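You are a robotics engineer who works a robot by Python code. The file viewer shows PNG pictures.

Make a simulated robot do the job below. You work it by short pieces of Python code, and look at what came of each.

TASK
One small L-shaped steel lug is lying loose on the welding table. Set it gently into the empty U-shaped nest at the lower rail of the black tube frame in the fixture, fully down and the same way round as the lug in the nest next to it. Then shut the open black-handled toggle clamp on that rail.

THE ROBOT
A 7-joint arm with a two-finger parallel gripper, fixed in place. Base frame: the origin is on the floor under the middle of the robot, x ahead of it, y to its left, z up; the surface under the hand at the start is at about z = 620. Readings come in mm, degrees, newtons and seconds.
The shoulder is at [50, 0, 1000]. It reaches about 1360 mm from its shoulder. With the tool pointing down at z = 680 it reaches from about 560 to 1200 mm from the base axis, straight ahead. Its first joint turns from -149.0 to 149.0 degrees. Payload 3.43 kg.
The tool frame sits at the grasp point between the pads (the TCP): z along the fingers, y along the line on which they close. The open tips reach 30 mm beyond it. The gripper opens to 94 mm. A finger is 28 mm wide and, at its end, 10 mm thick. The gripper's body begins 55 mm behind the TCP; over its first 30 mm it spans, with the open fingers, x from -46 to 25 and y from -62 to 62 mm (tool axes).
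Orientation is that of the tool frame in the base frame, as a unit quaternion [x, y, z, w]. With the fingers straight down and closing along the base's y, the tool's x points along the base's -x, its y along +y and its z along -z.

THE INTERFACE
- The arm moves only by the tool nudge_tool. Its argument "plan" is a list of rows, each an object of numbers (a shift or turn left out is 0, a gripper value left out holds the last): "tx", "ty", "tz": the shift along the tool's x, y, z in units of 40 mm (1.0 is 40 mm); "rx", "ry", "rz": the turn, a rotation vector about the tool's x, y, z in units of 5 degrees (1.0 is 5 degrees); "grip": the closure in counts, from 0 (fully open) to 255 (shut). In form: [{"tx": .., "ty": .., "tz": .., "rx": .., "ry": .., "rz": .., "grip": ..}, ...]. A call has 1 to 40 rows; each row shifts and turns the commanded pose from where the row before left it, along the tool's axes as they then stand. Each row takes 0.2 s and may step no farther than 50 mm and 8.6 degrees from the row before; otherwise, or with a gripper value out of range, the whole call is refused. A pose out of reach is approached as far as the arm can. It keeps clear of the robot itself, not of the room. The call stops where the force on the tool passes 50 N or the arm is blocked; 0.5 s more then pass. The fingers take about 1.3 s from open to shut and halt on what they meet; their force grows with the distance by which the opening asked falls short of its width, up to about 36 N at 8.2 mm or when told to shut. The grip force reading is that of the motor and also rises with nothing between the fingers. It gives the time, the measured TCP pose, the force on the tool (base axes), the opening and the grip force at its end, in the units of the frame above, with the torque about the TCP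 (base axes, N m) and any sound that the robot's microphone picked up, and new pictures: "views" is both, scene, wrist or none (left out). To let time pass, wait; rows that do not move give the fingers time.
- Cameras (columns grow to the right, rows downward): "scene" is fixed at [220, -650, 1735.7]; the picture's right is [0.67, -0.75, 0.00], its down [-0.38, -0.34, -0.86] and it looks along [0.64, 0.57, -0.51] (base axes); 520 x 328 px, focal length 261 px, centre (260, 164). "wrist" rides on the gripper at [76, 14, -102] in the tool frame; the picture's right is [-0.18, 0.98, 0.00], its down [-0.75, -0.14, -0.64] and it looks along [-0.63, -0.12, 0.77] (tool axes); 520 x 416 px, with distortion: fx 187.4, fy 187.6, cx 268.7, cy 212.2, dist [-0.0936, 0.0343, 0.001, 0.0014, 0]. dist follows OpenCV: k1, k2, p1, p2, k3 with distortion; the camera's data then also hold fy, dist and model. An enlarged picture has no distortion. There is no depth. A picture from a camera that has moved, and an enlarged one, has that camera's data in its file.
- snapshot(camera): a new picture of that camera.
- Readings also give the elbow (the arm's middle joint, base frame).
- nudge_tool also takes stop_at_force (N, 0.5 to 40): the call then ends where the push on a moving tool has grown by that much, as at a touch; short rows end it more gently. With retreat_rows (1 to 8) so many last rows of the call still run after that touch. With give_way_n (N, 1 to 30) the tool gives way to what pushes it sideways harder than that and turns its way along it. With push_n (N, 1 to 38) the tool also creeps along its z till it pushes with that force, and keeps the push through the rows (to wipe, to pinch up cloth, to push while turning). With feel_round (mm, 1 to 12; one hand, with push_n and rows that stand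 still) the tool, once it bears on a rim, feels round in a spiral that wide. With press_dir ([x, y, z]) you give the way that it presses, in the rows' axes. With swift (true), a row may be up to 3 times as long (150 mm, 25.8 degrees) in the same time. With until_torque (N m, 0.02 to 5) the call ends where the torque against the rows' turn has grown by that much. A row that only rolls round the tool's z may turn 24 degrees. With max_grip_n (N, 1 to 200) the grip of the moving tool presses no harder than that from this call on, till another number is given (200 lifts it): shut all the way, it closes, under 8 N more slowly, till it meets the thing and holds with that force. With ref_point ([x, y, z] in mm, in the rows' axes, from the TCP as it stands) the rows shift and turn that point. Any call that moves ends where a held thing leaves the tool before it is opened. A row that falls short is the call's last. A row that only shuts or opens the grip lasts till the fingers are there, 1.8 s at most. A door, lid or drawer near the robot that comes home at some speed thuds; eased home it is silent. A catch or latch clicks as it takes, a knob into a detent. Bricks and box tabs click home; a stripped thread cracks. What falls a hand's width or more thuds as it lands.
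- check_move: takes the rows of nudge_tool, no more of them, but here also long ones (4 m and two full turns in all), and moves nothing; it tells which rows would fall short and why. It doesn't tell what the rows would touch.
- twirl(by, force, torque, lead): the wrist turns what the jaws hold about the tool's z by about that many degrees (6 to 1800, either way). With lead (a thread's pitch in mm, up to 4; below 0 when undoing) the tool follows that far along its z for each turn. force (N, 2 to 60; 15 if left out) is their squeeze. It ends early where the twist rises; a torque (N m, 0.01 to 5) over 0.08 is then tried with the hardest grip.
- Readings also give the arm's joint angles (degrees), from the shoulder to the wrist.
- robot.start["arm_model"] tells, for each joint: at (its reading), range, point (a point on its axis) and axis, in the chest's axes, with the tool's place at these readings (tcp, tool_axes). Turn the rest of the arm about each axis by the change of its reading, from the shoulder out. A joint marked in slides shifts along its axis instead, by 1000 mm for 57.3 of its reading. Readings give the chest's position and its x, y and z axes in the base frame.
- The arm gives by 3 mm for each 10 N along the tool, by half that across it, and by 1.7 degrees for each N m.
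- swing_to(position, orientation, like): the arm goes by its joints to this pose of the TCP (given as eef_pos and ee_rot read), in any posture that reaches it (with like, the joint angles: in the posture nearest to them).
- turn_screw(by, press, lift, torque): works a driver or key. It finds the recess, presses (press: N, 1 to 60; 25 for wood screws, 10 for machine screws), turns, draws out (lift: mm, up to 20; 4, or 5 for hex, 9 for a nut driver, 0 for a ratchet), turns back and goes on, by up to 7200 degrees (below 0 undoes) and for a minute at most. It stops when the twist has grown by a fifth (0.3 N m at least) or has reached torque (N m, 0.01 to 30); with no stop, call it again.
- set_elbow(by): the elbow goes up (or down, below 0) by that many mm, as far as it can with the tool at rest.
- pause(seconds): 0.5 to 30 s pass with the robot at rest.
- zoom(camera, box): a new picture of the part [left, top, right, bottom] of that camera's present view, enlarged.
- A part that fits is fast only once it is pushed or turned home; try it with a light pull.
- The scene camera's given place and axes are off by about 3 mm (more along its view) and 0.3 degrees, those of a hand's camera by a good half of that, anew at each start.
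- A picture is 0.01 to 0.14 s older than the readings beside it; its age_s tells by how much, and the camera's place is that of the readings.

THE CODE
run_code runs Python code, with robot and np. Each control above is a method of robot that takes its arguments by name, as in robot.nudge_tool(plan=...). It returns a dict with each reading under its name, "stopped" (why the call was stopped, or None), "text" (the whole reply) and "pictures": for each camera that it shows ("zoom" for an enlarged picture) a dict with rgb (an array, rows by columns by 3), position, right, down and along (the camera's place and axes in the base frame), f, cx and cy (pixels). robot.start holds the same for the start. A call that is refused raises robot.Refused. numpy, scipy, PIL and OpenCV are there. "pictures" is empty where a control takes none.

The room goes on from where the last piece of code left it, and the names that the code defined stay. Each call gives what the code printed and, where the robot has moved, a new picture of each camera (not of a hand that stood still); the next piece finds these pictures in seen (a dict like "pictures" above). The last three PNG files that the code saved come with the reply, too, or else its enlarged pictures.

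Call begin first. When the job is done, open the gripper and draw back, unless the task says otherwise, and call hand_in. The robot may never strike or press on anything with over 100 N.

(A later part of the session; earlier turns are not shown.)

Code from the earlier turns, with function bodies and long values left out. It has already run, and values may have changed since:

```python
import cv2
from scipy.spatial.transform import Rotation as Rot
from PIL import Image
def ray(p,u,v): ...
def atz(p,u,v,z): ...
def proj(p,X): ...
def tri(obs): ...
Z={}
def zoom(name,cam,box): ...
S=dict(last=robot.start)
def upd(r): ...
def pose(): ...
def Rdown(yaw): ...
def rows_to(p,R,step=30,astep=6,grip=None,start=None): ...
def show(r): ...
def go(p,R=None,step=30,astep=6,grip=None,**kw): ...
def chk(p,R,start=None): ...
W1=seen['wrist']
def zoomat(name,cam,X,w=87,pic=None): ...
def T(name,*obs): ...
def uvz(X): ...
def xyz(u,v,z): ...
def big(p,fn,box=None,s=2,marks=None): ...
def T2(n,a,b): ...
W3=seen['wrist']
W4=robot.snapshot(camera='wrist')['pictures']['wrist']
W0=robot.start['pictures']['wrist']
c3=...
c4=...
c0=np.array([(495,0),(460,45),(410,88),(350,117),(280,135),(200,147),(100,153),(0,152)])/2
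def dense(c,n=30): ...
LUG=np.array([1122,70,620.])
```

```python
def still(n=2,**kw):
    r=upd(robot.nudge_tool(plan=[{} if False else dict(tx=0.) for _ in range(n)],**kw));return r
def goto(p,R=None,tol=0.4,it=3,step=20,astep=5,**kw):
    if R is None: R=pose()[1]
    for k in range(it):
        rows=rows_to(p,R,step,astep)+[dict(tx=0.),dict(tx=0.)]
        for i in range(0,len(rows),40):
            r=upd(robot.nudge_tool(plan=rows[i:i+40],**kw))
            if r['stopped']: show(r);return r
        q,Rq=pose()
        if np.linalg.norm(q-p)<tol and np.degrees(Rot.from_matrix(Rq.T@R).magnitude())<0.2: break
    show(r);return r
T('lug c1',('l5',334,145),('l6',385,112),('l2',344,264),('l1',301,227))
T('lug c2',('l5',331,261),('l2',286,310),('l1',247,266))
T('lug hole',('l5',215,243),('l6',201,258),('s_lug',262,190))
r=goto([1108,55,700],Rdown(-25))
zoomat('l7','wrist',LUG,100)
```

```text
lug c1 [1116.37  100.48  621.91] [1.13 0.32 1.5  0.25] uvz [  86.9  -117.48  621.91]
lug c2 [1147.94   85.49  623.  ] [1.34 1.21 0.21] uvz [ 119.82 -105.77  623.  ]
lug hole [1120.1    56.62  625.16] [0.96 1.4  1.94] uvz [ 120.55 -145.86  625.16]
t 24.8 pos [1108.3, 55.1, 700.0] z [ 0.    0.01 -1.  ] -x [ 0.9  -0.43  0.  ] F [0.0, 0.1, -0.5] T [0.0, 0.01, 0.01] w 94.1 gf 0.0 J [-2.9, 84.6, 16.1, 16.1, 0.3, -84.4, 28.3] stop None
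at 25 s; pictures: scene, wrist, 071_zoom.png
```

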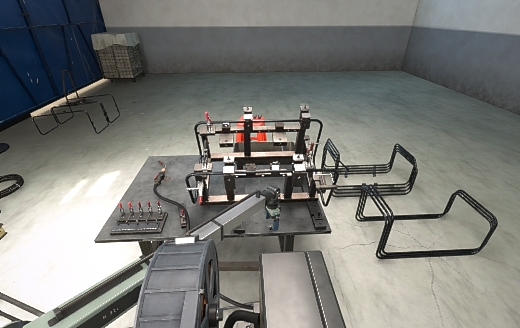

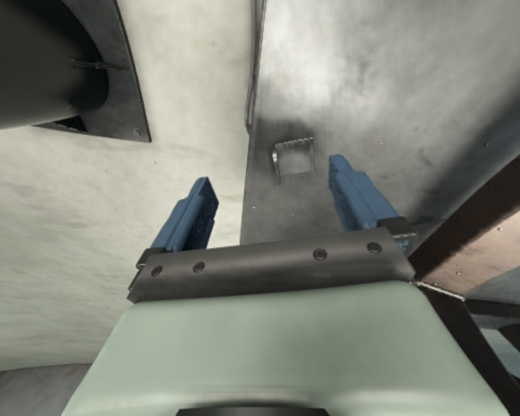

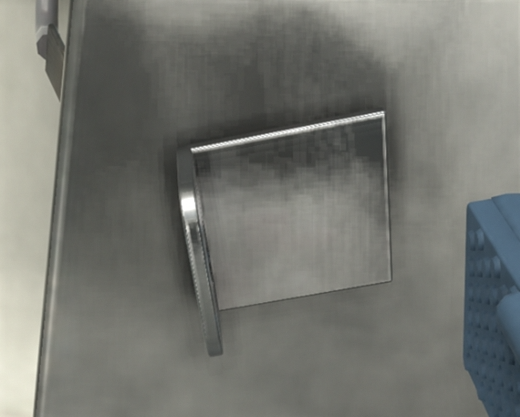

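```python
r=goto([1120,50,700],Rdown(25),tol=1.5)
zoomat('l8','wrist',LUG+[0,0,8],100)
r=goto([1105,62,700],Rdown(-80),tol=1.5)
zoomat('l9','wrist',LUG+[0,0,8],100)
big('l7','a.png',[130,80,440,380],3);big('l8','b.png',[100,60,420,380],3);big('l9','c.png',[100,60,420,380],3)
```

```text
t 28.9 pos [1120.0, 50.3, 701.8] z [ 0. -0. -1.] -x [0.91 0.42 0.  ] F [-1.1, -0.3, 0.3] T [0.01, 0.0, 0.01] w 94.1 gf 0.1 J [-2.8, 84.7, 16.5, 16.5, -0.1, -84.5, -22.3] stop None
t 35.4 pos [1105.6, 62.4, 699.3] z [-0.  0. -1.] -x [ 0.17 -0.99 -0.  ] F [-0.8, 0.0, 0.3] T [0.0, 0.01, 0.03] w 94.1 gf 0.0 J [-3.3, 84.6, 16.1, 16.1, 0.2, -84.6, 83.6] stop None
at 35 s; pictures: scene, wrist, a.png, b.png, c.png
```

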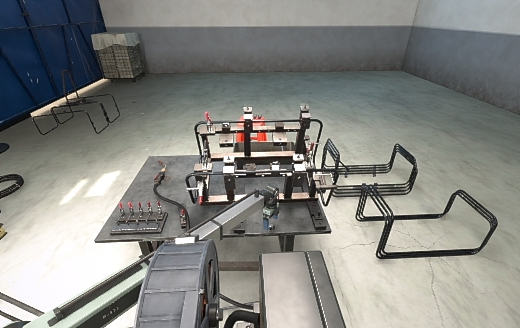

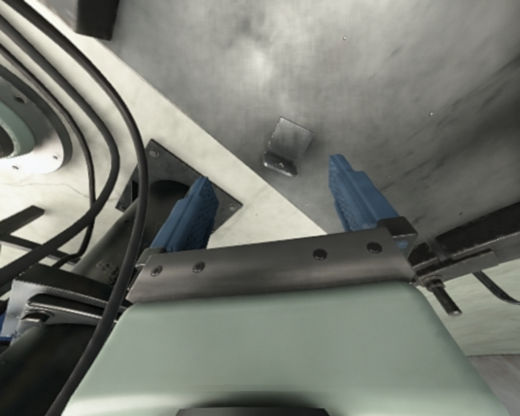

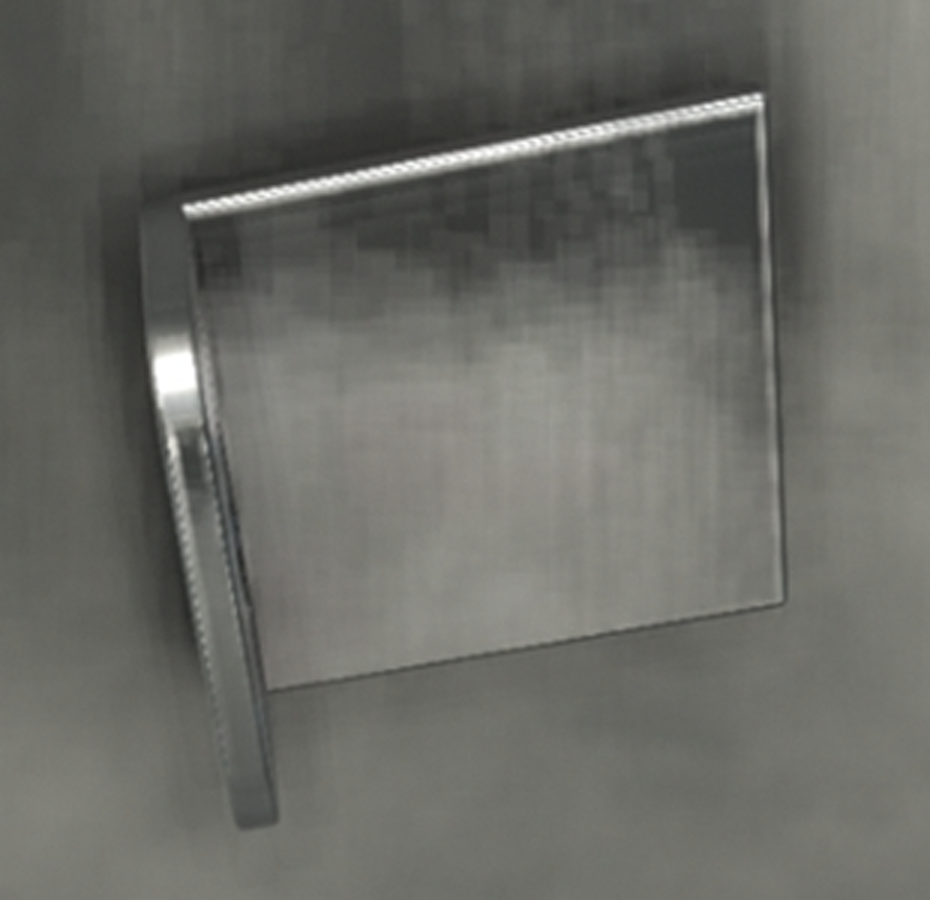

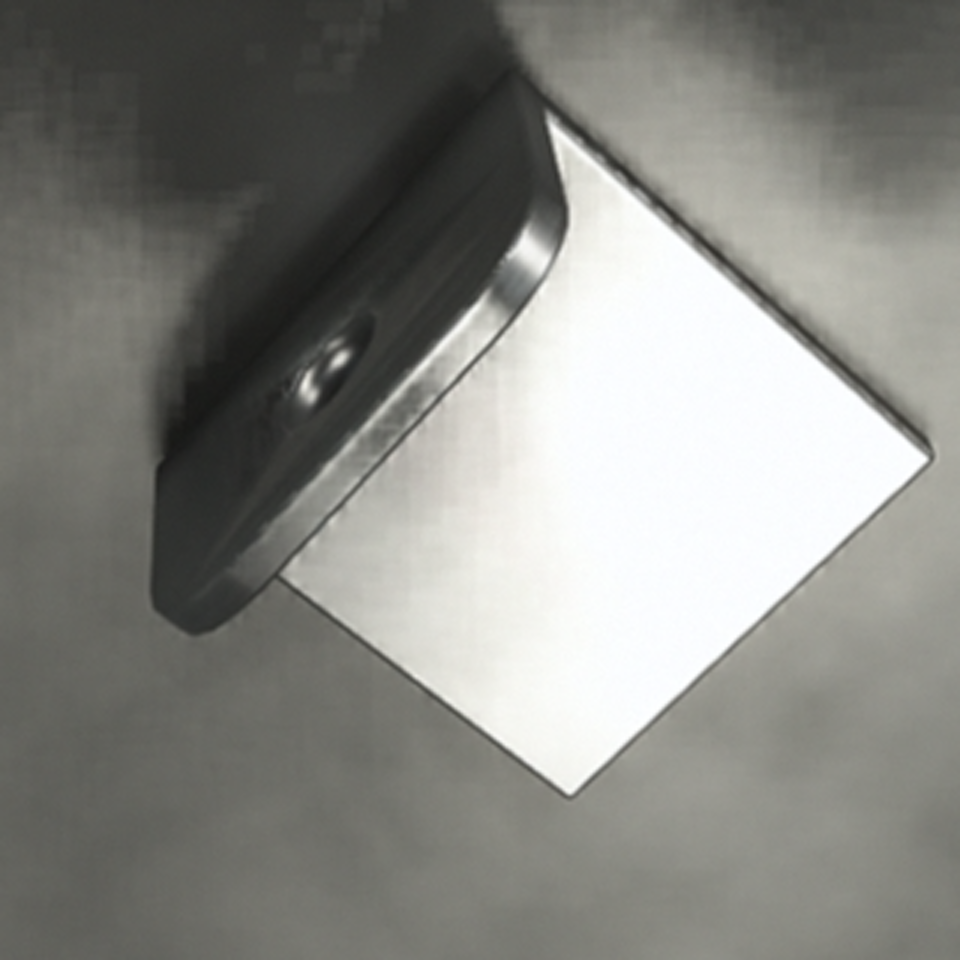

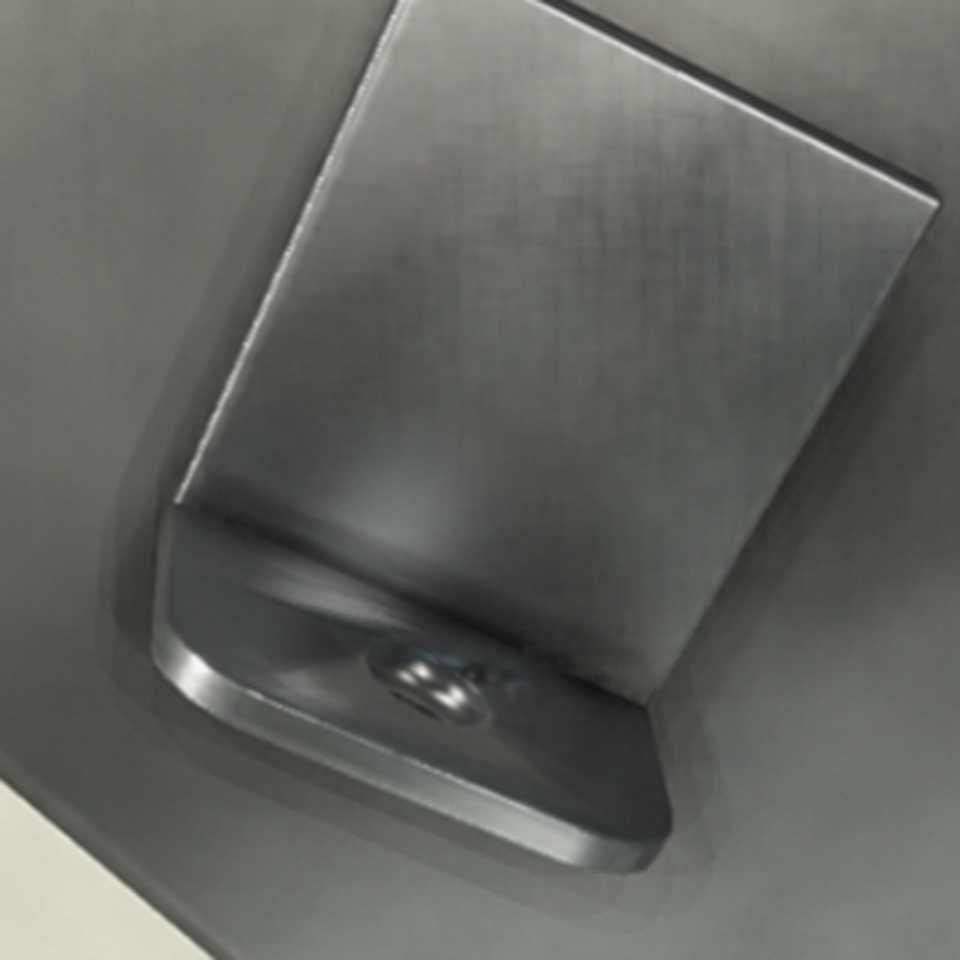

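```python
from scipy.optimize import least_squares
def cr(o,s,u,v): return (o[0]+(u+.5)/s-.5,o[1]+(v+.5)/s-.5)
def corr(p,c):
    if isinstance(p,str): p=Z[p]
    if np.linalg.norm(np.array(p['position'])-[220,-650,1735.7])<1: return p
    Rm=np.stack([p['right'],p['down'],p['along']],1)
    R2=Rm@Rot.from_rotvec(np.radians(c[3:6])).as_matrix()
    q=dict(p);q['position']=np.array(p['position'])+Rm@c[:3];q['right'],q['down'],q['along']=R2.T
    return q
def lugpt(m,k):
    x,y,z,yaw,W,L,t,H=m
    a=np.array([np.cos(np.radians(yaw)),np.sin(np.radians(yaw)),0]);b=np.array([-a[1],a[0],0]);zz=np.array([0,0,1.])
    loc={'c1':(L,W/2,t),'c2':(L,-W/2,t),'c1b':(L,W/2,0),'c2b':(L,-W/2,0),'i1':(t,W/2,t),'i2':(t,-W/2,t),'o1':(0,W/2,0),'o2':(0,-W/2,0)}[k]
    return np.array([x,y,z])+loc[0]*a+loc[1]*b+loc[2]*zz
o7=(130,80);o8=(100,60)
lobs=[('l7','c1',cr(o7,3,764,107)),('l7','c1b',cr(o7,3,763,93)),('l7','c2',cr(o7,3,787,601)),('l7','i1',cr(o7,3,187,216)),
('l8','c1',cr(o8,3,935,457)),('l8','c2',cr(o8,3,570,800)),('l8','i1',cr(o8,3,546,112)),('l8','o1',cr(o8,3,515,68)),('l8','o2',cr(o8,3,160,465)),
('l9','c2',cr(o8,3,941,204)),('l9','c2b',cr(o8,3,934,188)),('l9','i1',cr(o8,3,176,503)),('l9','i2',cr(o8,3,649,707)),
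('l5','c1',(334.5,145)),('l5','c2',(331.5,261.5)),('l6','c1',(386,113)),('l2','c1',(344,264)),('l2','c2',(286,310)),('l1','c1',(301,227)),('l1','c2',(247,266))]
def res(x):
    c=x[:6];m=x[6:14];out=[]
    for n,k,uv in lobs:
        p=corr(n,c);X=lugpt(m,k);d=np.linalg.norm(X-p['position'])
        out+=list((proj(p,X)[0]-uv)/(1+0.3*p['f']/d))
    out+=list(c[:3]/1.5)+list(c[3:]/0.2)
    return np.array(out)
s=least_squares(res,np.r_[np.zeros(6),1115,55,617,65,36,45,3,28])
print(s.x, np.sqrt(np.mean(s.fun**2)));print(s.fun[:-6].reshape(-1,2).T)
print(np.sqrt(np.diag(np.linalg.pinv(s.jac.T@s.jac))))
CC=s.x[:6];LM=s.x[6:14].copy()
def lugwire(W,L,t,H,rad=6):
    P=[]
    for b in (W/2,-W/2): P.append([(0,b,H-rad),(0,b,0),(L,b,0),(L,b,t),(t,b,t),(t,b,H-rad)])
    P+= [[(L,W/2,z),(L,-W/2,z)] for z in (0,t)]+[[(0,W/2,0),(0,-W/2,0)],[(t,W/2,t),(t,-W/2,t)]]
    for a in (0,t):
        th=np.radians(np.linspace(0,90,5))
        P.append([(a,W/2-rad+rad*np.cos(q),H-rad+rad*np.sin(q)) for q in th]+[(a,-(W/2-rad+rad*np.cos(q)),H-rad+rad*np.sin(q)) for q in th[::-1]])
    return [np.array(p,float) for p in P]
def overlay(n,fn,wires,box=None,s=2,c=None):
    p=corr(n,CC if c is None else c);im=p['rgb'].astype(np.uint8)
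    if box is None: box=[0,0,im.shape[1],im.shape[0]]
    l,t,rr,b=box
    im=cv2.resize(im[t:b,l:rr],None,fx=s,fy=s,interpolation=cv2.INTER_CUBIC)
    for k,w in enumerate(wires):
        col=(255,0,0)
        if isinstance(w,tuple): w,col=w
        q=(proj(p,w)-[l,t]+.5)*s-.5
        cv2.polylines(im,[np.round(q*16).astype(np.int32)],False,col,1,cv2.LINE_AA,4)
    Image.fromarray(im).save(fn)
Rl=Rot.from_euler('z',LM[3],degrees=True).as_matrix()
ws=[w@Rl.T+LM[:3] for w in lugwire(*LM[4:7],28)]
overlay('l7','a.png',ws);overlay('l8','b.png',ws);overlay('l9','c.png',ws)
```

```text
[  -2.61   -1.29   -1.11   -0.11    0.08    0.07 1115.81   56.09  617.9    64.9    35.56   39.51    2.57   28.  ] 0.7674799460935648
[[ 0.5  -0.43 -0.11  0.33 -0.54 -0.17 -0.39 -0.63 -0.09 -0.25 -0.38  0.54 -0.42  1.44  1.19 -0.07 -1.07 -0.81  0.89  0.17]
 [-1.72 -1.65 -0.29 -1.22 -0.02 -0.53 -0.06  0.44  0.61  0.35  0.8   0.33  0.08  0.49 -0.26  2.08 -0.2   0.36 -0.03  0.34]]
[0.4  1.13 1.25 0.09 0.11 0.1  0.25 0.3  1.87 0.32 0.31 0.44 0.35 0.  ]
at 35 s; pictures: a.png, b.png, c.png
```

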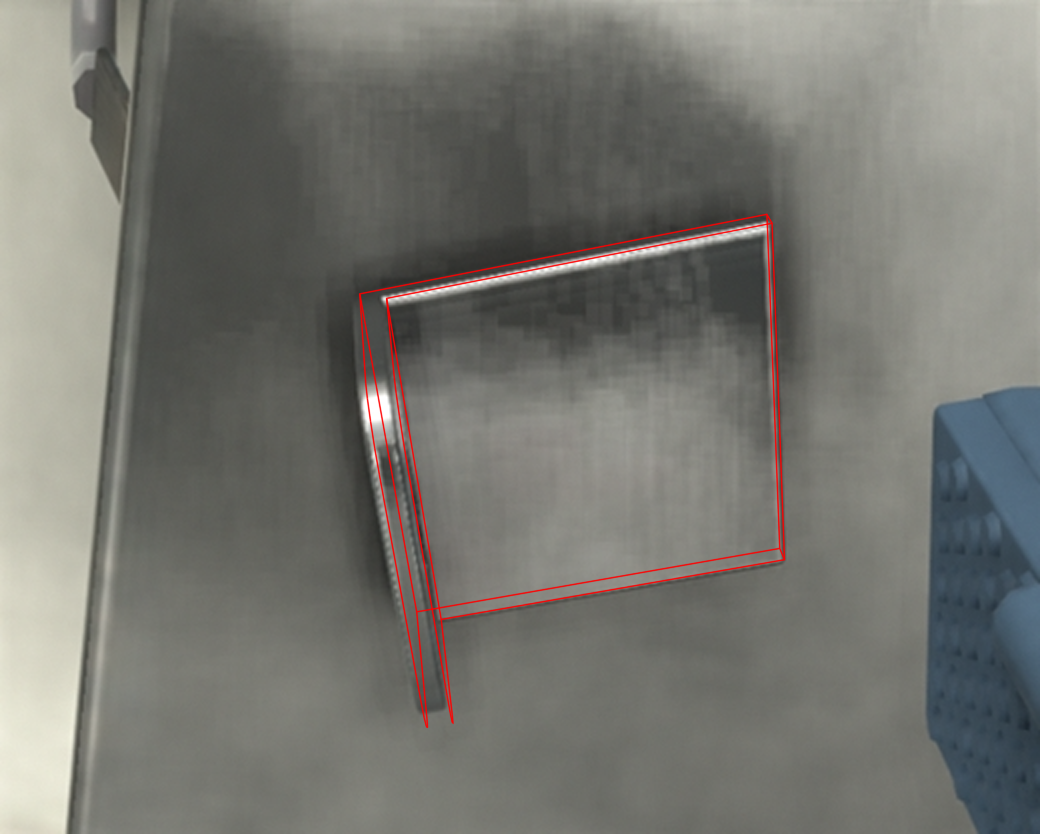

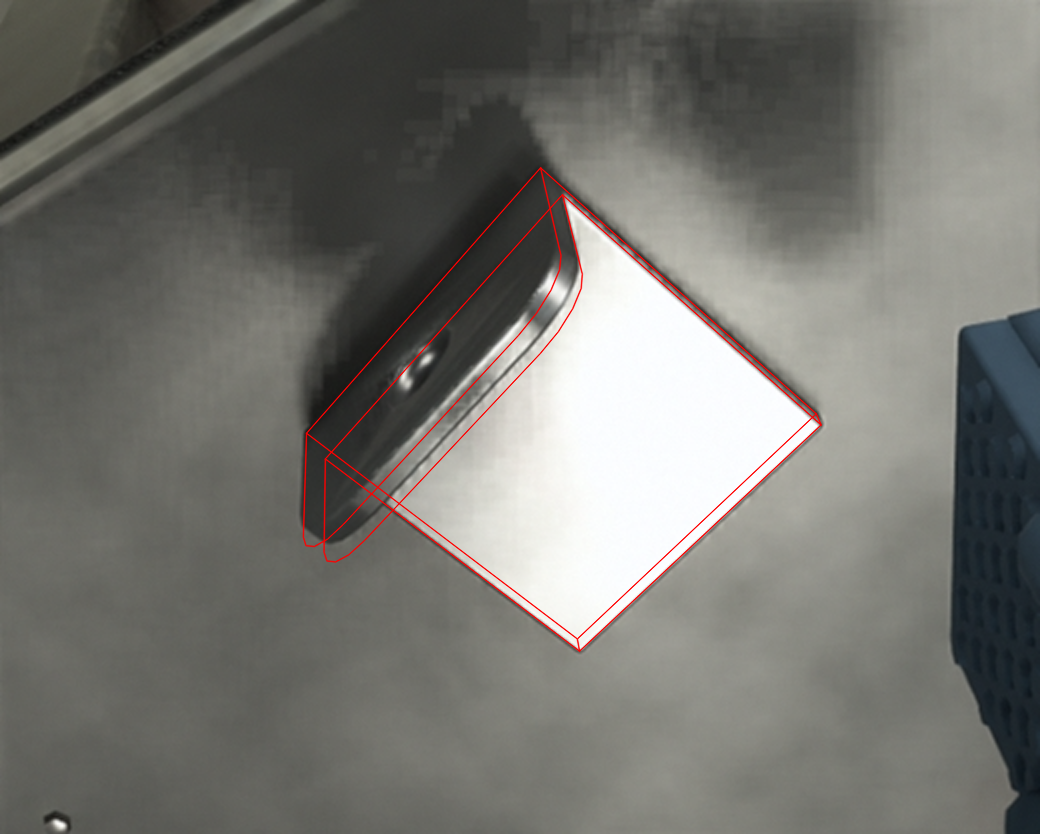

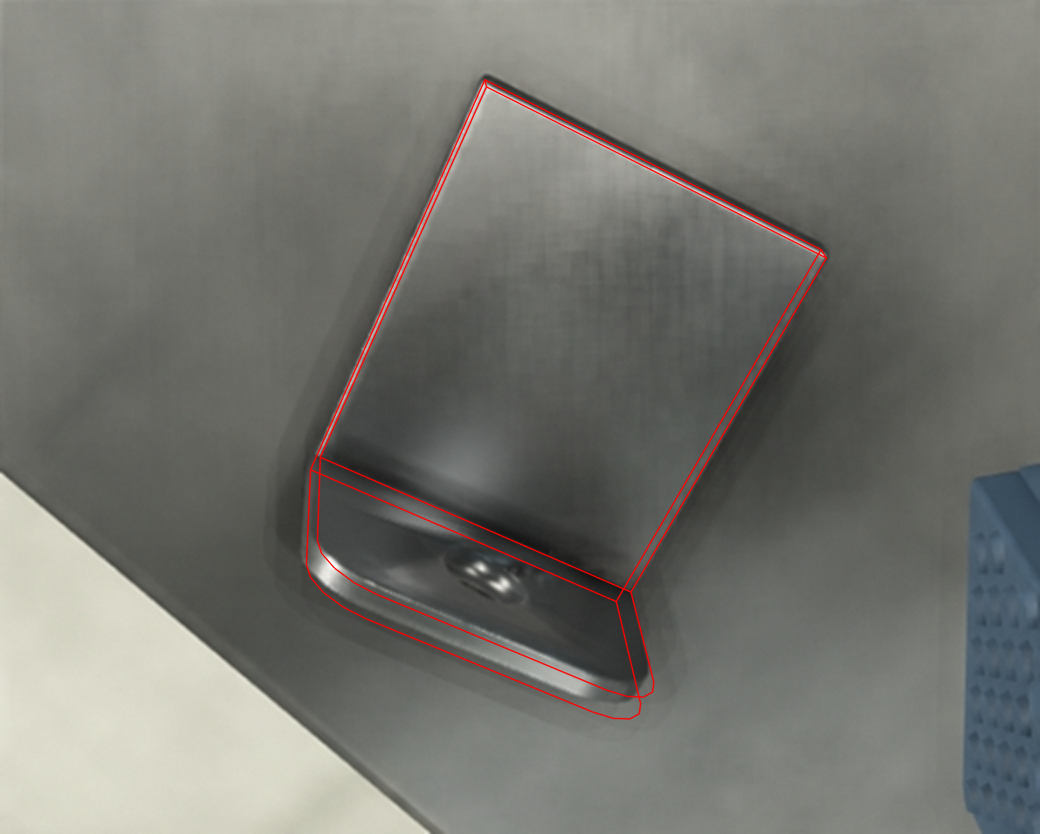

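```python
r=goto([1106,57,700],Rdown(-25.1),tol=1.5)
zoom('f_open','wrist',[190,130,370,274])
r=upd(robot.nudge_tool(plan=[dict(grip=255)]));show(r)
r=still(3)
zoom('f_shut','wrist',[220,140,320,220])
r=goto([1075,105,690],Rdown(-25.1),tol=1.5)
r=goto([1075,105,660],Rdown(-25.1),tol=1.5)
r=upd(robot.nudge_tool(plan=[dict(tz=1/40)]*22,stop_at_force=3));show(r);print(r['text'])
```

```text
t 39.9 pos [1105.3, 56.5, 699.5] z [-0.  0. -1.] -x [ 0.91 -0.42 -0.  ] F [0.0, 0.0, 0.0] T [-0.02, -0.02, 0.0] w 94.1 gf 0.1 J [-3.0, 84.6, 16.1, 16.1, 0.4, -84.6, 28.0] stop None
t 41.7 pos [1105.3, 56.6, 699.5] z [-0.  0. -1.] -x [ 0.91 -0.42 -0.  ] F [0.3, 0.8, -0.7] T [-0.02, 0.0, 0.0] w 0.0 gf 26.5 J [-3.0, 84.6, 16.1, 16.1, 0.4, -84.6, 28.0] stop None
t 44.9 pos [1073.8, 105.6, 690.4] z [-0.   -0.01 -1.  ] -x [ 0.91 -0.42  0.  ] F [-0.2, 0.9, 0.1] T [-0.04, 0.01, -0.01] w 0.0 gf 26.5 J [-6.0, 83.9, 15.4, 15.4, -0.4, -84.0, 31.1] stop None
t 47.2 pos [1074.4, 103.6, 662.8] z [ 0.  0. -1.] -x [ 0.9  -0.43 -0.  ] F [0.7, -0.9, 0.5] T [0.0, -0.02, 0.0] w 0.0 gf 26.6 J [-5.8, 82.3, 15.5, 15.5, 0.2, -82.2, 31.2] stop None
t 50.5 pos [1075.2, 104.0, 651.0] z [ 0.  0. -1.] -x [ 0.9  -0.43 -0.  ] F [0.2, -0.2, -0.2] T [-0.06, 0.0, -0.03] w 0.0 gf 26.8 J [-5.8, 81.7, 15.5, 15.5, 0.1, -81.7, 31.2] stop stopped in row 14: the force on the tool changed by as much as was asked; the commanded pose now lies on the row's line, as far along as the tool got
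time: 50.5
eef_pos: [1075.2, 104.0, 651.0]
ee_rot: [0.22, 0.976, 0.0, 0.0]
contact_force: [0.2, -0.2, -0.2]
ft_torque: [-0.06, 0.0, -0.03]
gripper_width: 0.0
gripper_force: 26.8
joint angles: [-5.8, 81.7, 15.5, 15.5, 0.1, -81.7, 31.2]
elbow: [978.9, 93.9, 864.2]
joints allow a turn about the tool's z of: [140.0, -200.0]
chest position: [0.5, -0.9, 1000.9]
chest axes: [[1.0, 0.0, 0.0], [0.0, 1.0, 0.0], [0.0, 0.0, 1.0]]
stopped in row 14: the force on the tool changed by as much as was asked; the commanded pose now lies on the row's line, as far along as the tool got
at 51 s; pictures: scene, wrist, 087_zoom.png, 090_zoom.png
```

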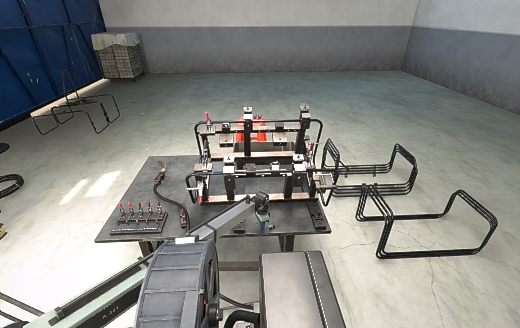

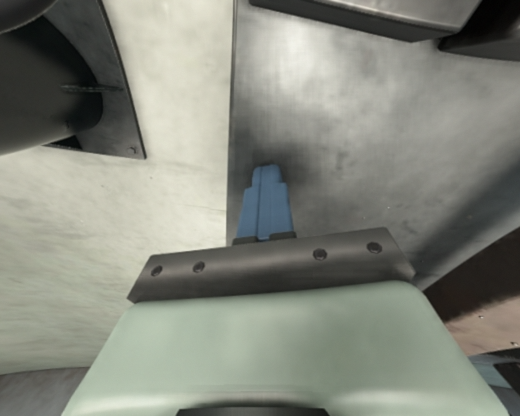

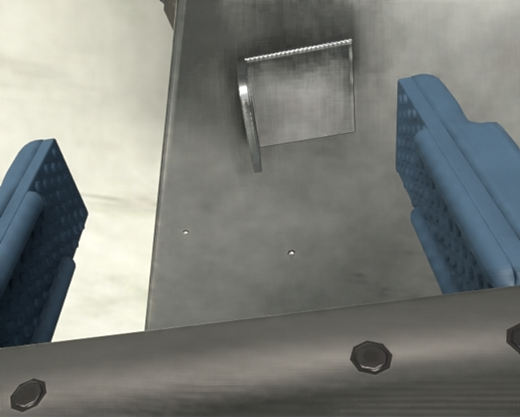

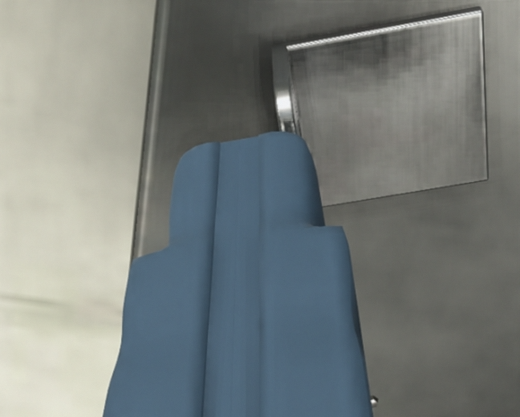

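```python
def rel(d,n=1,R=None,**kw):
    p,R0=pose();t=R0.T@np.array(d,float)/n/40
    rows=[dict(tx=float(t[0]),ty=float(t[1]),tz=float(t[2]))]*n
    return upd(robot.nudge_tool(plan=rows,**kw))
r=rel([0,0,40],4);print(r['time'],r['eef_pos'])
for i in range(3):
    r=upd(robot.pause(seconds=0.5));print(r['time'],r['eef_pos'],r['contact_force'])
for d in ([0,0,1],[0,0,1],[0,0,-1],[0,0,-1],[0,0,-1],[0,1,0],[0,1,0],[0,-1,0],[0,-1,0],[0,-1,0],[1,0,0],[1,0,0],[-1,0,0],[-1,0,0]):
    r=rel(d);a=r['eef_pos'];t=r['time'];r=upd(robot.pause(seconds=0.7));print(d,t,a,r['eef_pos'],r['ee_rot'])
```

```text
51.8 [1076.7, 103.7, 689.4]
52.3 [1076.5, 103.9, 689.3] [-0.4, 1.0, -0.4]
52.8 [1076.6, 103.9, 689.4] [0.4, 0.1, -0.3]
53.3 [1076.5, 103.9, 689.3] [-0.8, 0.2, -0.5]
[0, 0, 1] 53.8 [1075.5, 105.1, 692.1] [1075.5, 105.1, 692.0] [0.22, 0.976, 0.0, 0.0]
[0, 0, 1] 55.0 [1074.9, 104.4, 692.6] [1074.9, 104.4, 692.4] [0.22, 0.976, 0.0, 0.0]
[0, 0, -1] 56.2 [1076.7, 104.6, 690.7] [1076.7, 104.6, 690.8] [0.22, 0.976, 0.0, 0.0]
[0, 0, -1] 57.4 [1076.8, 104.6, 689.9] [1076.8, 104.7, 690.0] [0.22, 0.976, 0.0, 0.0]
[0, 0, -1] 58.6 [1075.9, 104.6, 689.1] [1076.0, 104.6, 689.2] [0.22, 0.976, 0.0, 0.0]
[0, 1, 0] 59.6 [1075.9, 104.6, 689.2] [1075.9, 104.6, 689.2] [0.22, 0.976, 0.0, 0.0]
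[0, 1, 0] 60.7 [1076.5, 106.2, 689.7] [1076.5, 106.0, 689.7] [0.22, 0.976, 0.0, 0.0]
[0, -1, 0] 61.9 [1077.0, 104.0, 688.5] [1077.0, 104.2, 688.5] [0.22, 0.976, 0.0, 0.0]
[0, -1, 0] 62.9 [1077.0, 104.1, 688.5] [1077.0, 104.2, 688.4] [0.22, 0.976, 0.0, 0.0]
[0, -1, 0] 64.1 [1076.2, 103.8, 689.7] [1076.2, 103.9, 689.7] [0.22, 0.976, 0.0, 0.0]
[1, 0, 0] 65.3 [1077.8, 103.3, 687.4] [1077.7, 103.3, 687.5] [0.22, 0.976, 0.0, 0.0]
[1, 0, 0] 66.3 [1077.7, 103.3, 687.5] [1077.7, 103.2, 687.5] [0.22, 0.976, 0.0, 0.0]
[-1, 0, 0] 67.3 [1077.7, 103.3, 687.5] [1077.7, 103.2, 687.5] [0.22, 0.976, 0.0, 0.0]
[-1, 0, 0] 68.4 [1075.4, 103.7, 688.0] [1075.5, 103.7, 688.0] [0.22, 0.976, 0.0, 0.0]
at 69 s; pictures: scene, wrist
```

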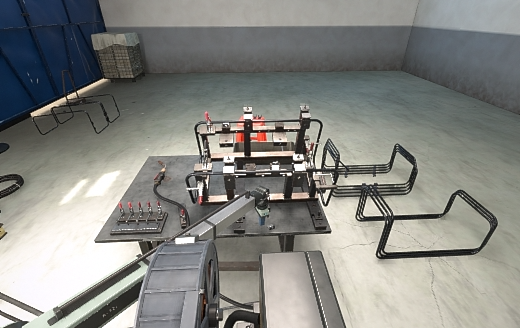

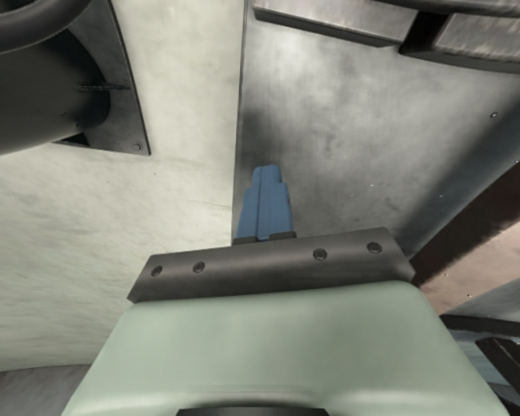

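```python
C=dict(p=pose()[0],R=pose()[1],n=1,nR=1)
def fuse(r,reset=False):
    p=np.array(r['eef_pos'],float);R=Rot.from_quat(r['ee_rot']).as_matrix()
    if reset: C['n']=0
    C['n']=min(C['n']+1,12);C['nR']=min(C['nR']+1,12)
    C['p']=C['p']+(p-C['p'])/C['n']
    C['R']=C['R']@Rot.from_rotvec(Rot.from_matrix(C['R'].T@R).as_rotvec()/C['nR']).as_matrix()
def mv(p=None,R=None,step=20,astep=5,grip=None,quiet=False,d=None,learn=True,**kw):
    if R is None: R=C['R']
    if d is not None: p=C['p']+np.array(d,float)
    if p is None: p=C['p']
    rows=rows_to(p,R,step,astep,grip,start=(C['p'],C['R']))
    if 'stop_at_force' not in kw: rows+=[dict(tx=0.)]*2
    for i in range(0,len(rows),40):
        r=upd(robot.nudge_tool(plan=rows[i:i+40],**kw))
        if r['stopped']: break
    if r['stopped']:
        C['p']=np.array(r['eef_pos'],float);C['n']=1
        if np.degrees(Rot.from_matrix(C['R'].T@R).magnitude())>0.3: C['R']=pose()[1];C['nR']=1
    else:
        C['p']=np.array(p,float);C['R']=R.copy()
        if learn: fuse(r)
    if not quiet: show(r)
    return r
r=upd(robot.nudge_tool(plan=[dict(grip=0)]))
mv([1106,57,700],Rdown(-25.1))
p0=zoom('t0','wrist',[245,115,335,187]);m0=np.array(S['last']['eef_pos'])
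g0=cv2.cvtColor(p0['rgb'].astype(np.uint8),cv2.COLOR_RGB2GRAY)
logs=[];cum=np.zeros(3)
ty=C['R'][:,1].copy()
for k in (1,1,1,-1,-1,-1,-1,1):
    r=mv(d=ty*k,quiet=True,learn=False);cum+=ty*k
    p1=zoom('t1','wrist',[245,115,335,187]);g1=cv2.cvtColor(p1['rgb'].astype(np.uint8),cv2.COLOR_RGB2GRAY)
    tpl=g0[100:340,130:430];mm=cv2.matchTemplate(g1,tpl,cv2.TM_CCOEFF_NORMED);_,sc,_,loc=cv2.minMaxLoc(mm)
    X=np.array([1124,72,623.])
    print('cmd',(cum@ty).round(2),'meas',C['R'].T@(np.array(r['eef_pos'])-m0),'pix',np.array(loc)-[130,100],round(sc,2),'pred meas',proj(p1,X)[0]-proj(p0,X)[0],'pred cmd',proj(p0,X-cum)[0]-proj(p0,X)[0])
```

```text
t 71.8 pos [1106.1, 57.0, 701.3] z [-0.    0.01 -1.  ] -x [ 0.91 -0.42 -0.  ] F [-0.3, 0.5, -0.1] T [0.01, -0.04, 0.04] w 93.4 gf 0.0 J [-3.0, 84.6, 16.1, 16.1, 0.2, -84.6, 27.9] stop None
cmd 1.0 meas [-0.57  1.15  0.6 ] pix [-8  5] 0.98 pred meas [-5.07  4.38] pred cmd [-5.4   0.94]
cmd 2.0 meas [-0.01  2.1   0.51] pix [-13   3] 0.97 pred meas [-8.76  4.63] pred cmd [-10.8    1.87]
cmd 3.0 meas [-0.3   4.33  0.21] pix [-20   7] 0.95 pred meas [-21.22  10.3 ] pred cmd [-16.19   2.81]
cmd 2.0 meas [-0.11  2.14  0.21] pix [-12   3] 0.96 pred meas [-4.2   0.38] pred cmd [-10.8    1.87]
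cmd 1.0 meas [ 0.5  -0.12  0.  ] pix [-6  5] 0.98 pred meas [-7.96 -2.99] pred cmd [-5.4   0.94]
cmd -0.0 meas [-0.39 -0.37  0.1 ] pix [2 0] 0.99 pred meas [ 2.88 -0.85] pred cmd [0. 0.]
cmd -1.0 meas [-0.36 -1.71  0.99] pix [7 1] 0.98 pred meas [8.   1.67] pred cmd [ 5.41 -0.94]
cmd -0.0 meas [-0.17 -0.36  0.6 ] pix [-1 -1] 0.99 pred meas [2.08 0.75] pred cmd [0. 0.]
at 77 s; pictures: scene, wrist, 146_zoom.png, 148_zoom.png, 150_zoom.png
```

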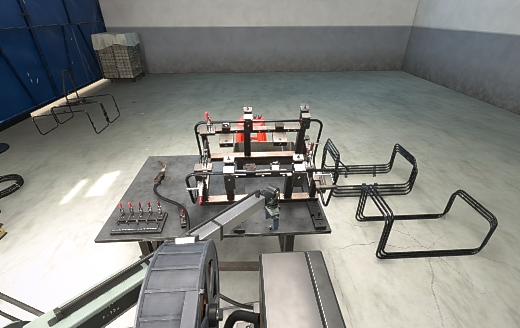

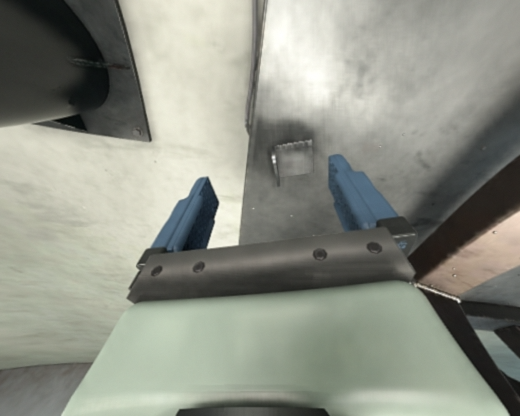

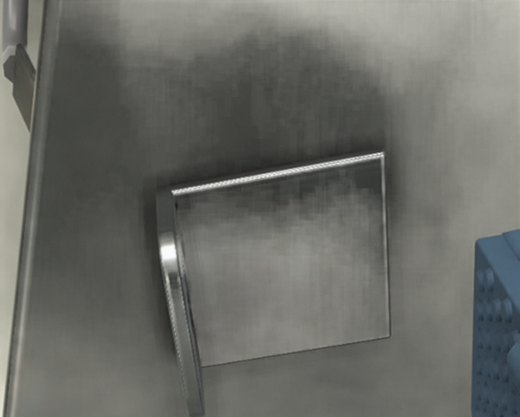

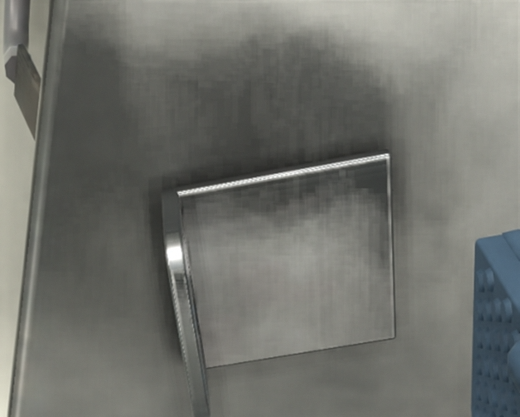

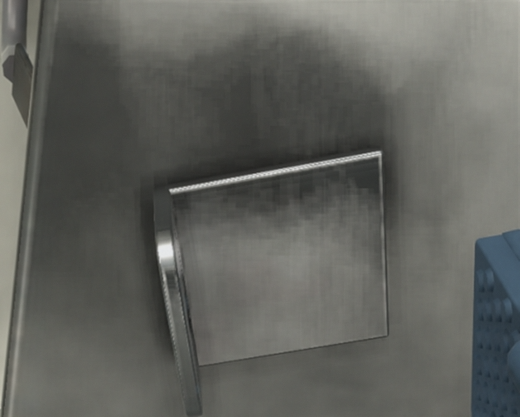

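```python
def toolcam(p,c=None):
    # camera of picture p in the tool frame (nominal mount + correction)
    if isinstance(p,str): p=Z[p]
    q=dict(p);q.update(TC)
    return corr(q,CC if c is None else c)
# nominal mount in the tool frame, from a picture and its readings
r=upd(robot.nudge_tool(plan=[dict(tx=0.)],views='wrist'));pp=r['pictures']['wrist'];p_,R_=pose()
TC=dict(position=R_.T@(pp['position']-p_),right=R_.T@pp['right'],down=R_.T@pp['down'],along=R_.T@pp['along']);print(TC)
def atplane(p,u,v,P0,n):
    o,d=ray(p,u,v);return o+d*((np.array(P0)-o)@n)/(d@n)
for c in (np.zeros(6),CC):
    q=toolcam('f_shut',c)
    print([atplane(q,u,v,[14,0,0],np.array([1.,0,0])) for u,v in ((220,143),(259,136),(205,400),(262,400))])
GP=LM[:3]+Rl@[1.5,0,0];GP[2]=659.5
mv([GP[0],GP[1],690],Rdown(-25.1),grip=175)
mv(GP,step=4,stop_at_force=4)
r=still(2);show(r)
zoom('g0','wrist',[215,120,335,216])
```

```text
{'position': array([  75.77,   14.2 , -101.48]), 'right': array([-0.19,  0.98,  0.  ]), 'down': array([-0.75, -0.14, -0.64]), 'along': array([-0.63, -0.12,  0.77])}
[array([14.  , -2.83, 28.5 ]), array([14.  ,  3.01, 28.55]), array([ 14.  ,  -2.69, -28.86]), array([ 14.  ,   3.17, -30.09])]
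[array([14.  , -5.4 , 32.26]), array([14.  ,  0.61, 32.3 ]), array([ 14.  ,  -5.38, -26.66]), array([ 14.  ,   0.66, -27.94])]
t 78.9 pos [1116.9, 56.9, 690.2] z [ 0.  0. -1.] -x [ 0.91 -0.42 -0.  ] F [0.6, -1.0, -0.4] T [-0.04, -0.02, 0.01] w 29.6 gf 0.0 J [-3.1, 84.1, 16.4, 16.4, 0.1, -84.1, 28.0] stop None
t 80.9 pos [1117.1, 57.8, 660.3] z [ 0.  0. -1.] -x [ 0.91 -0.42 -0.  ] F [-0.1, -0.6, -0.3] T [0.01, -0.02, -0.01] w 29.6 gf 0.1 J [-3.1, 82.5, 16.5, 16.5, 0.1, -82.5, 28.0] stop None
t 81.4 pos [1117.1, 57.8, 660.4] z [ 0.  0. -1.] -x [ 0.91 -0.42 -0.  ] F [-0.8, 0.6, -0.2] T [-0.02, 0.02, -0.04] w 29.6 gf 0.1 J [-3.1, 82.5, 16.5, 16.5, 0.1, -82.5, 28.0] stop None
at 81 s; pictures: scene, wrist, 156_zoom.png
```

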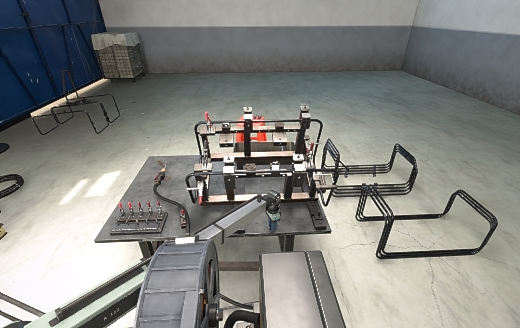

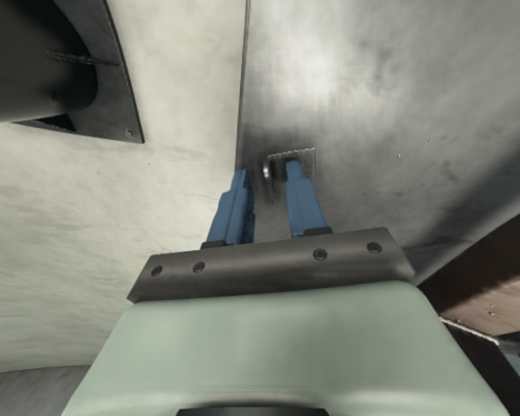

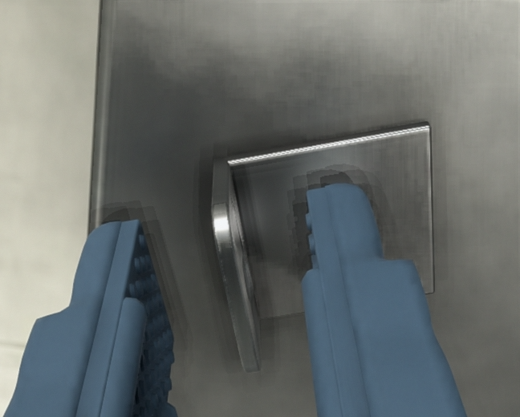

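```python
CC=np.zeros(6)
q=toolcam('g0')
for zt in (38.5,39.5):
  for nm,u,v,h in (('c1',431,127,3),('c2',434,292,3),('i1',229,163,3),('o1',214,160,0)):
    print(zt,nm,atplane(q,u,v,[0,0,zt-h],np.array([0,0,1.])))
print([atplane(q,u,v,[14,0,0],np.array([1.,0,0])) for u,v in ((139,220),(307,190))])
big('g0','a.png',[160,100,460,400],3)
```

```text
38.5 c1 [18.34 38.43 35.5 ]
38.5 c2 [-16.09  38.07  35.5 ]
38.5 i1 [18.48  2.31 35.5 ]
38.5 o1 [18.3  -0.56 38.5 ]
39.5 c1 [17.92 38.61 36.5 ]
39.5 c2 [-16.76  38.25  36.5 ]
39.5 i1 [18.06  2.22 36.5 ]
39.5 o1 [17.89 -0.67 39.5 ]
[array([ 14.  , -15.06,  28.3 ]), array([14.  , 15.46, 28.49])]
at 81 s; pictures: a.png
```

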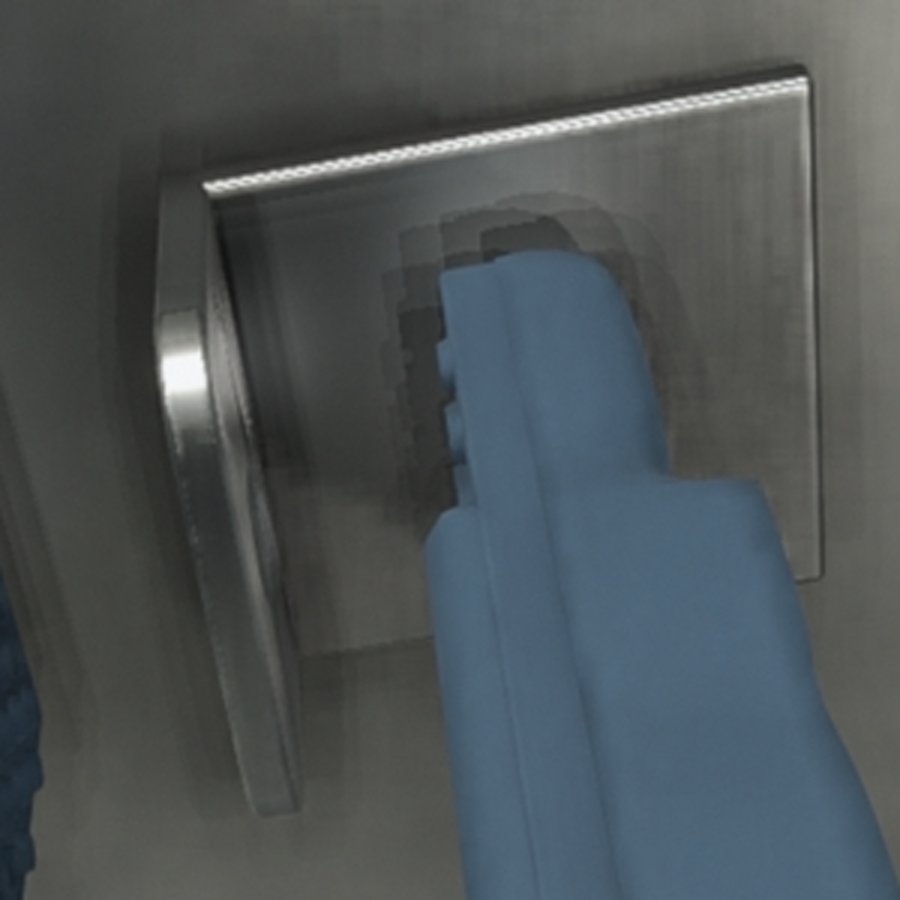

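```python
mv(d=C['R']@[0.4,0.6,0.7])
r=upd(robot.nudge_tool(plan=[dict(grip=225)]));show(r)
r=upd(robot.nudge_tool(plan=[dict(grip=255)]));show(r)
r=still(3);show(r)
zoom('g1','wrist',[225,125,325,205])
PICK=(C['p'].copy(),C['R'].copy())
mv(d=[0,0,30],step=6)
zoom('g2','wrist',[225,125,325,205])
```

```text
t 82.1 pos [1117.5, 57.0, 659.4] z [ 0.  0. -1.] -x [ 0.91 -0.42 -0.  ] F [-0.8, -0.1, -0.1] T [-0.03, 0.02, 0.0] w 29.6 gf 0.0 J [-3.0, 82.5, 16.5, 16.5, 0.1, -82.4, 28.0] stop None
t 83.1 pos [1117.5, 57.0, 659.5] z [ 0.  0. -1.] -x [ 0.91 -0.42 -0.  ] F [0.2, -0.2, -0.3] T [0.0, -0.01, -0.01] w 11.0 gf 0.0 J [-3.0, 82.5, 16.5, 16.5, 0.1, -82.4, 28.0] stop None
t 84.1 pos [1117.4, 56.9, 659.5] z [ 0.  0. -1.] -x [ 0.91 -0.42 -0.  ] F [-0.1, -0.9, -0.1] T [0.01, 0.01, 0.02] w 2.0 gf 35.8 J [-3.1, 82.5, 16.5, 16.5, 0.1, -82.4, 28.0] stop None
t 84.8 pos [1117.5, 57.0, 659.5] z [ 0.  0. -1.] -x [ 0.91 -0.42 -0.  ] F [-0.2, 0.0, -0.1] T [0.0, 0.0, 0.02] w 2.0 gf 35.9 J [-3.1, 82.5, 16.5, 16.5, 0.1, -82.4, 28.0] stop None
t 86.3 pos [1117.7, 58.2, 690.6] z [ 0.  0. -1.] -x [ 0.91 -0.42 -0.  ] F [-0.3, 0.1, 0.7] T [-0.03, -0.02, -0.04] w 2.0 gf 35.7 J [-3.1, 84.1, 16.4, 16.4, 0.1, -84.1, 28.0] stop None
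at 86 s; pictures: scene, wrist, 162_zoom.png, 164_zoom.png
```

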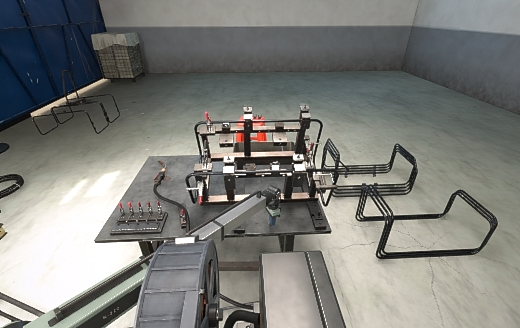

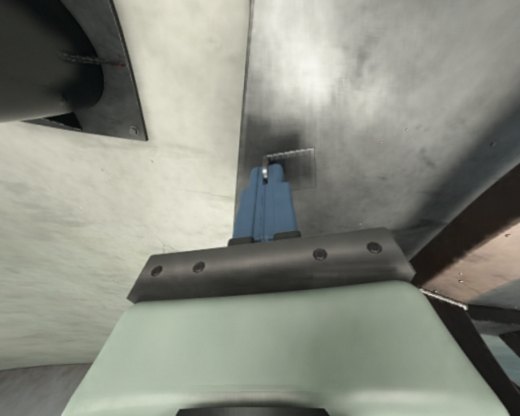

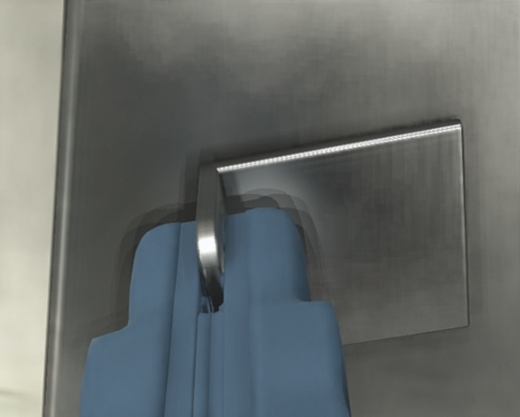

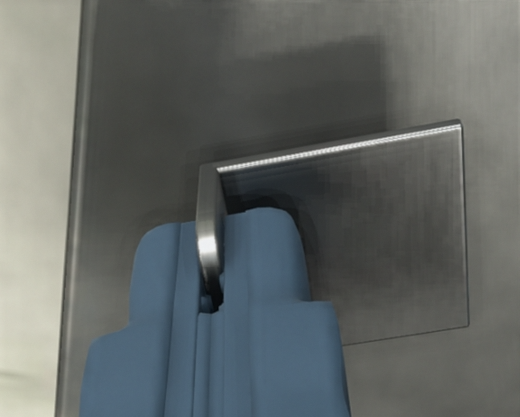

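```python
mv([1060,12,740],step=12)
mv([1055,10,1000],step=22)
mv([1055,20,1130],step=22)
chk([1080,130,1130],Rdown(60))
mv([1080,130,1130],Rdown(55),astep=4)
chk([1125,215,1120],Rdown(135))
```

```text
t 88.5 pos [1058.9, 12.0, 741.1] z [ 0.  0. -1.] -x [ 0.91 -0.42 -0.  ] F [-1.0, -1.1, 0.3] T [0.0, 0.0, 0.0] w 2.0 gf 36.7 J [-0.7, 86.6, 14.6, 14.6, 0.1, -86.6, 25.6] stop None
t 91.4 pos [1054.0, 8.6, 1000.4] z [-0.  0. -1.] -x [ 0.91 -0.42 -0.  ] F [1.0, 0.4, -0.1] T [0.03, -0.02, 0.0] w 2.0 gf 35.8 J [-0.5, 101.3, 15.0, 15.0, 0.1, -101.3, 25.5] stop None
t 93.1 pos [1055.4, 20.1, 1131.4] z [-0.  0. -1.] -x [ 0.91 -0.42 -0.  ] F [0.2, 0.0, -0.8] T [0.01, -0.03, 0.02] w 2.0 gf 36.1 J [-1.1, 108.2, 16.0, 16.0, 0.1, -108.2, 26.1] stop None
every row is in reach
t 97.6 pos [1082.8, 129.9, 1130.9] z [ 0.   -0.01 -1.  ] -x [ 0.58  0.82 -0.01] F [1.1, 0.3, 0.0] T [0.01, 0.01, -0.02] w 2.0 gf 36.1 J [-7.3, 107.6, 16.9, 16.9, -0.3, -107.6, -47.6] stop None
every row is in reach
at 98 s; pictures: scene, wrist
```

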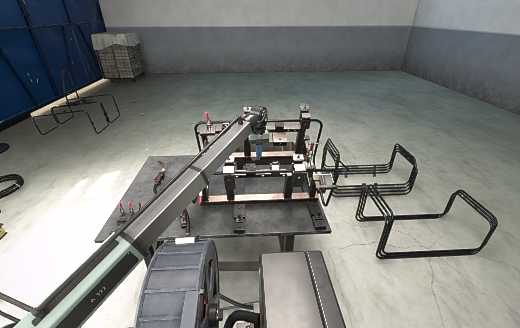

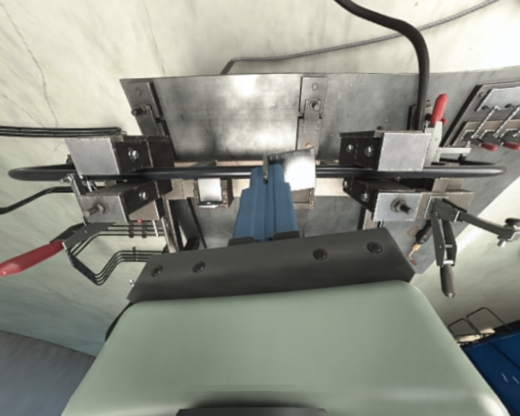

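```python
TCs=[]
def cmdcam(p):
    q=dict(p);R=C['R']
    q['position']=C['p']+R@TC['position']
    for k in ('right','down','along'): q[k]=R@TC[k]
    return q
def zc(name,X,w=87):
    global TC
    base=cmdcam(W1);u,v=proj(base,X)[0];h=w*.8
    l=min(max(u-w/2,0),520-w);t=min(max(v-h/2,0),416-h)
    p=zoom(name,'wrist',[l,t,l+w,t+h]);p_,R_=pose()
    TCs.append(np.r_[R_.T@(p['position']-p_),R_.T@p['right'],R_.T@p['down'],R_.T@p['along']])
    Z[name+'_raw']=p;Z[name]=cmdcam(p);Z[name]['cmd']=(C['p'].copy(),C['R'].copy());return Z[name]
NE=xyz(-2,-25,975);NF=xyz(140,-25,978)
mv(xyz(5,10,1085),Rdown(50));zc('eA',NE,110)
mv(xyz(140,10,1085),Rdown(50));zc('fA',NF,110)
mv(xyz(100,-20,1090),Rdown(135),astep=4);zc('fB',NF,110)
```

```text
t 99.7 pos [1149.4, 248.1, 1086.4] z [ 0.   -0.01 -1.  ] -x [ 0.65  0.76 -0.  ] F [0.7, -0.3, -0.3] T [-0.01, 0.02, 0.01] w 2.0 gf 35.9 J [-12.7, 104.2, 19.0, 19.0, -0.4, -104.2, -37.1] stop None
t 100.4 pos [1163.1, 233.2, 1084.3] z [ 0.   -0.01 -1.  ] -x [ 0.65  0.76 -0.  ] F [-0.2, 0.9, -0.9] T [0.04, 0.0, -0.03] w 2.0 gf 35.8 J [-11.9, 104.0, 19.3, 19.3, -0.3, -104.0, -37.9] stop None
t 105.3 pos [1119.5, 234.1, 1090.4] z [ 0. -0. -1.] -x [-0.7   0.71 -0.  ] F [0.3, -0.1, -0.3] T [0.02, -0.05, 0.01] w 2.0 gf 35.8 J [-12.4, 104.8, 18.1, 18.1, -0.1, -104.6, -122.4] stop None
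at 105 s; pictures: scene, wrist, 174_zoom.png, 176_zoom.png, 178_zoom.png
```

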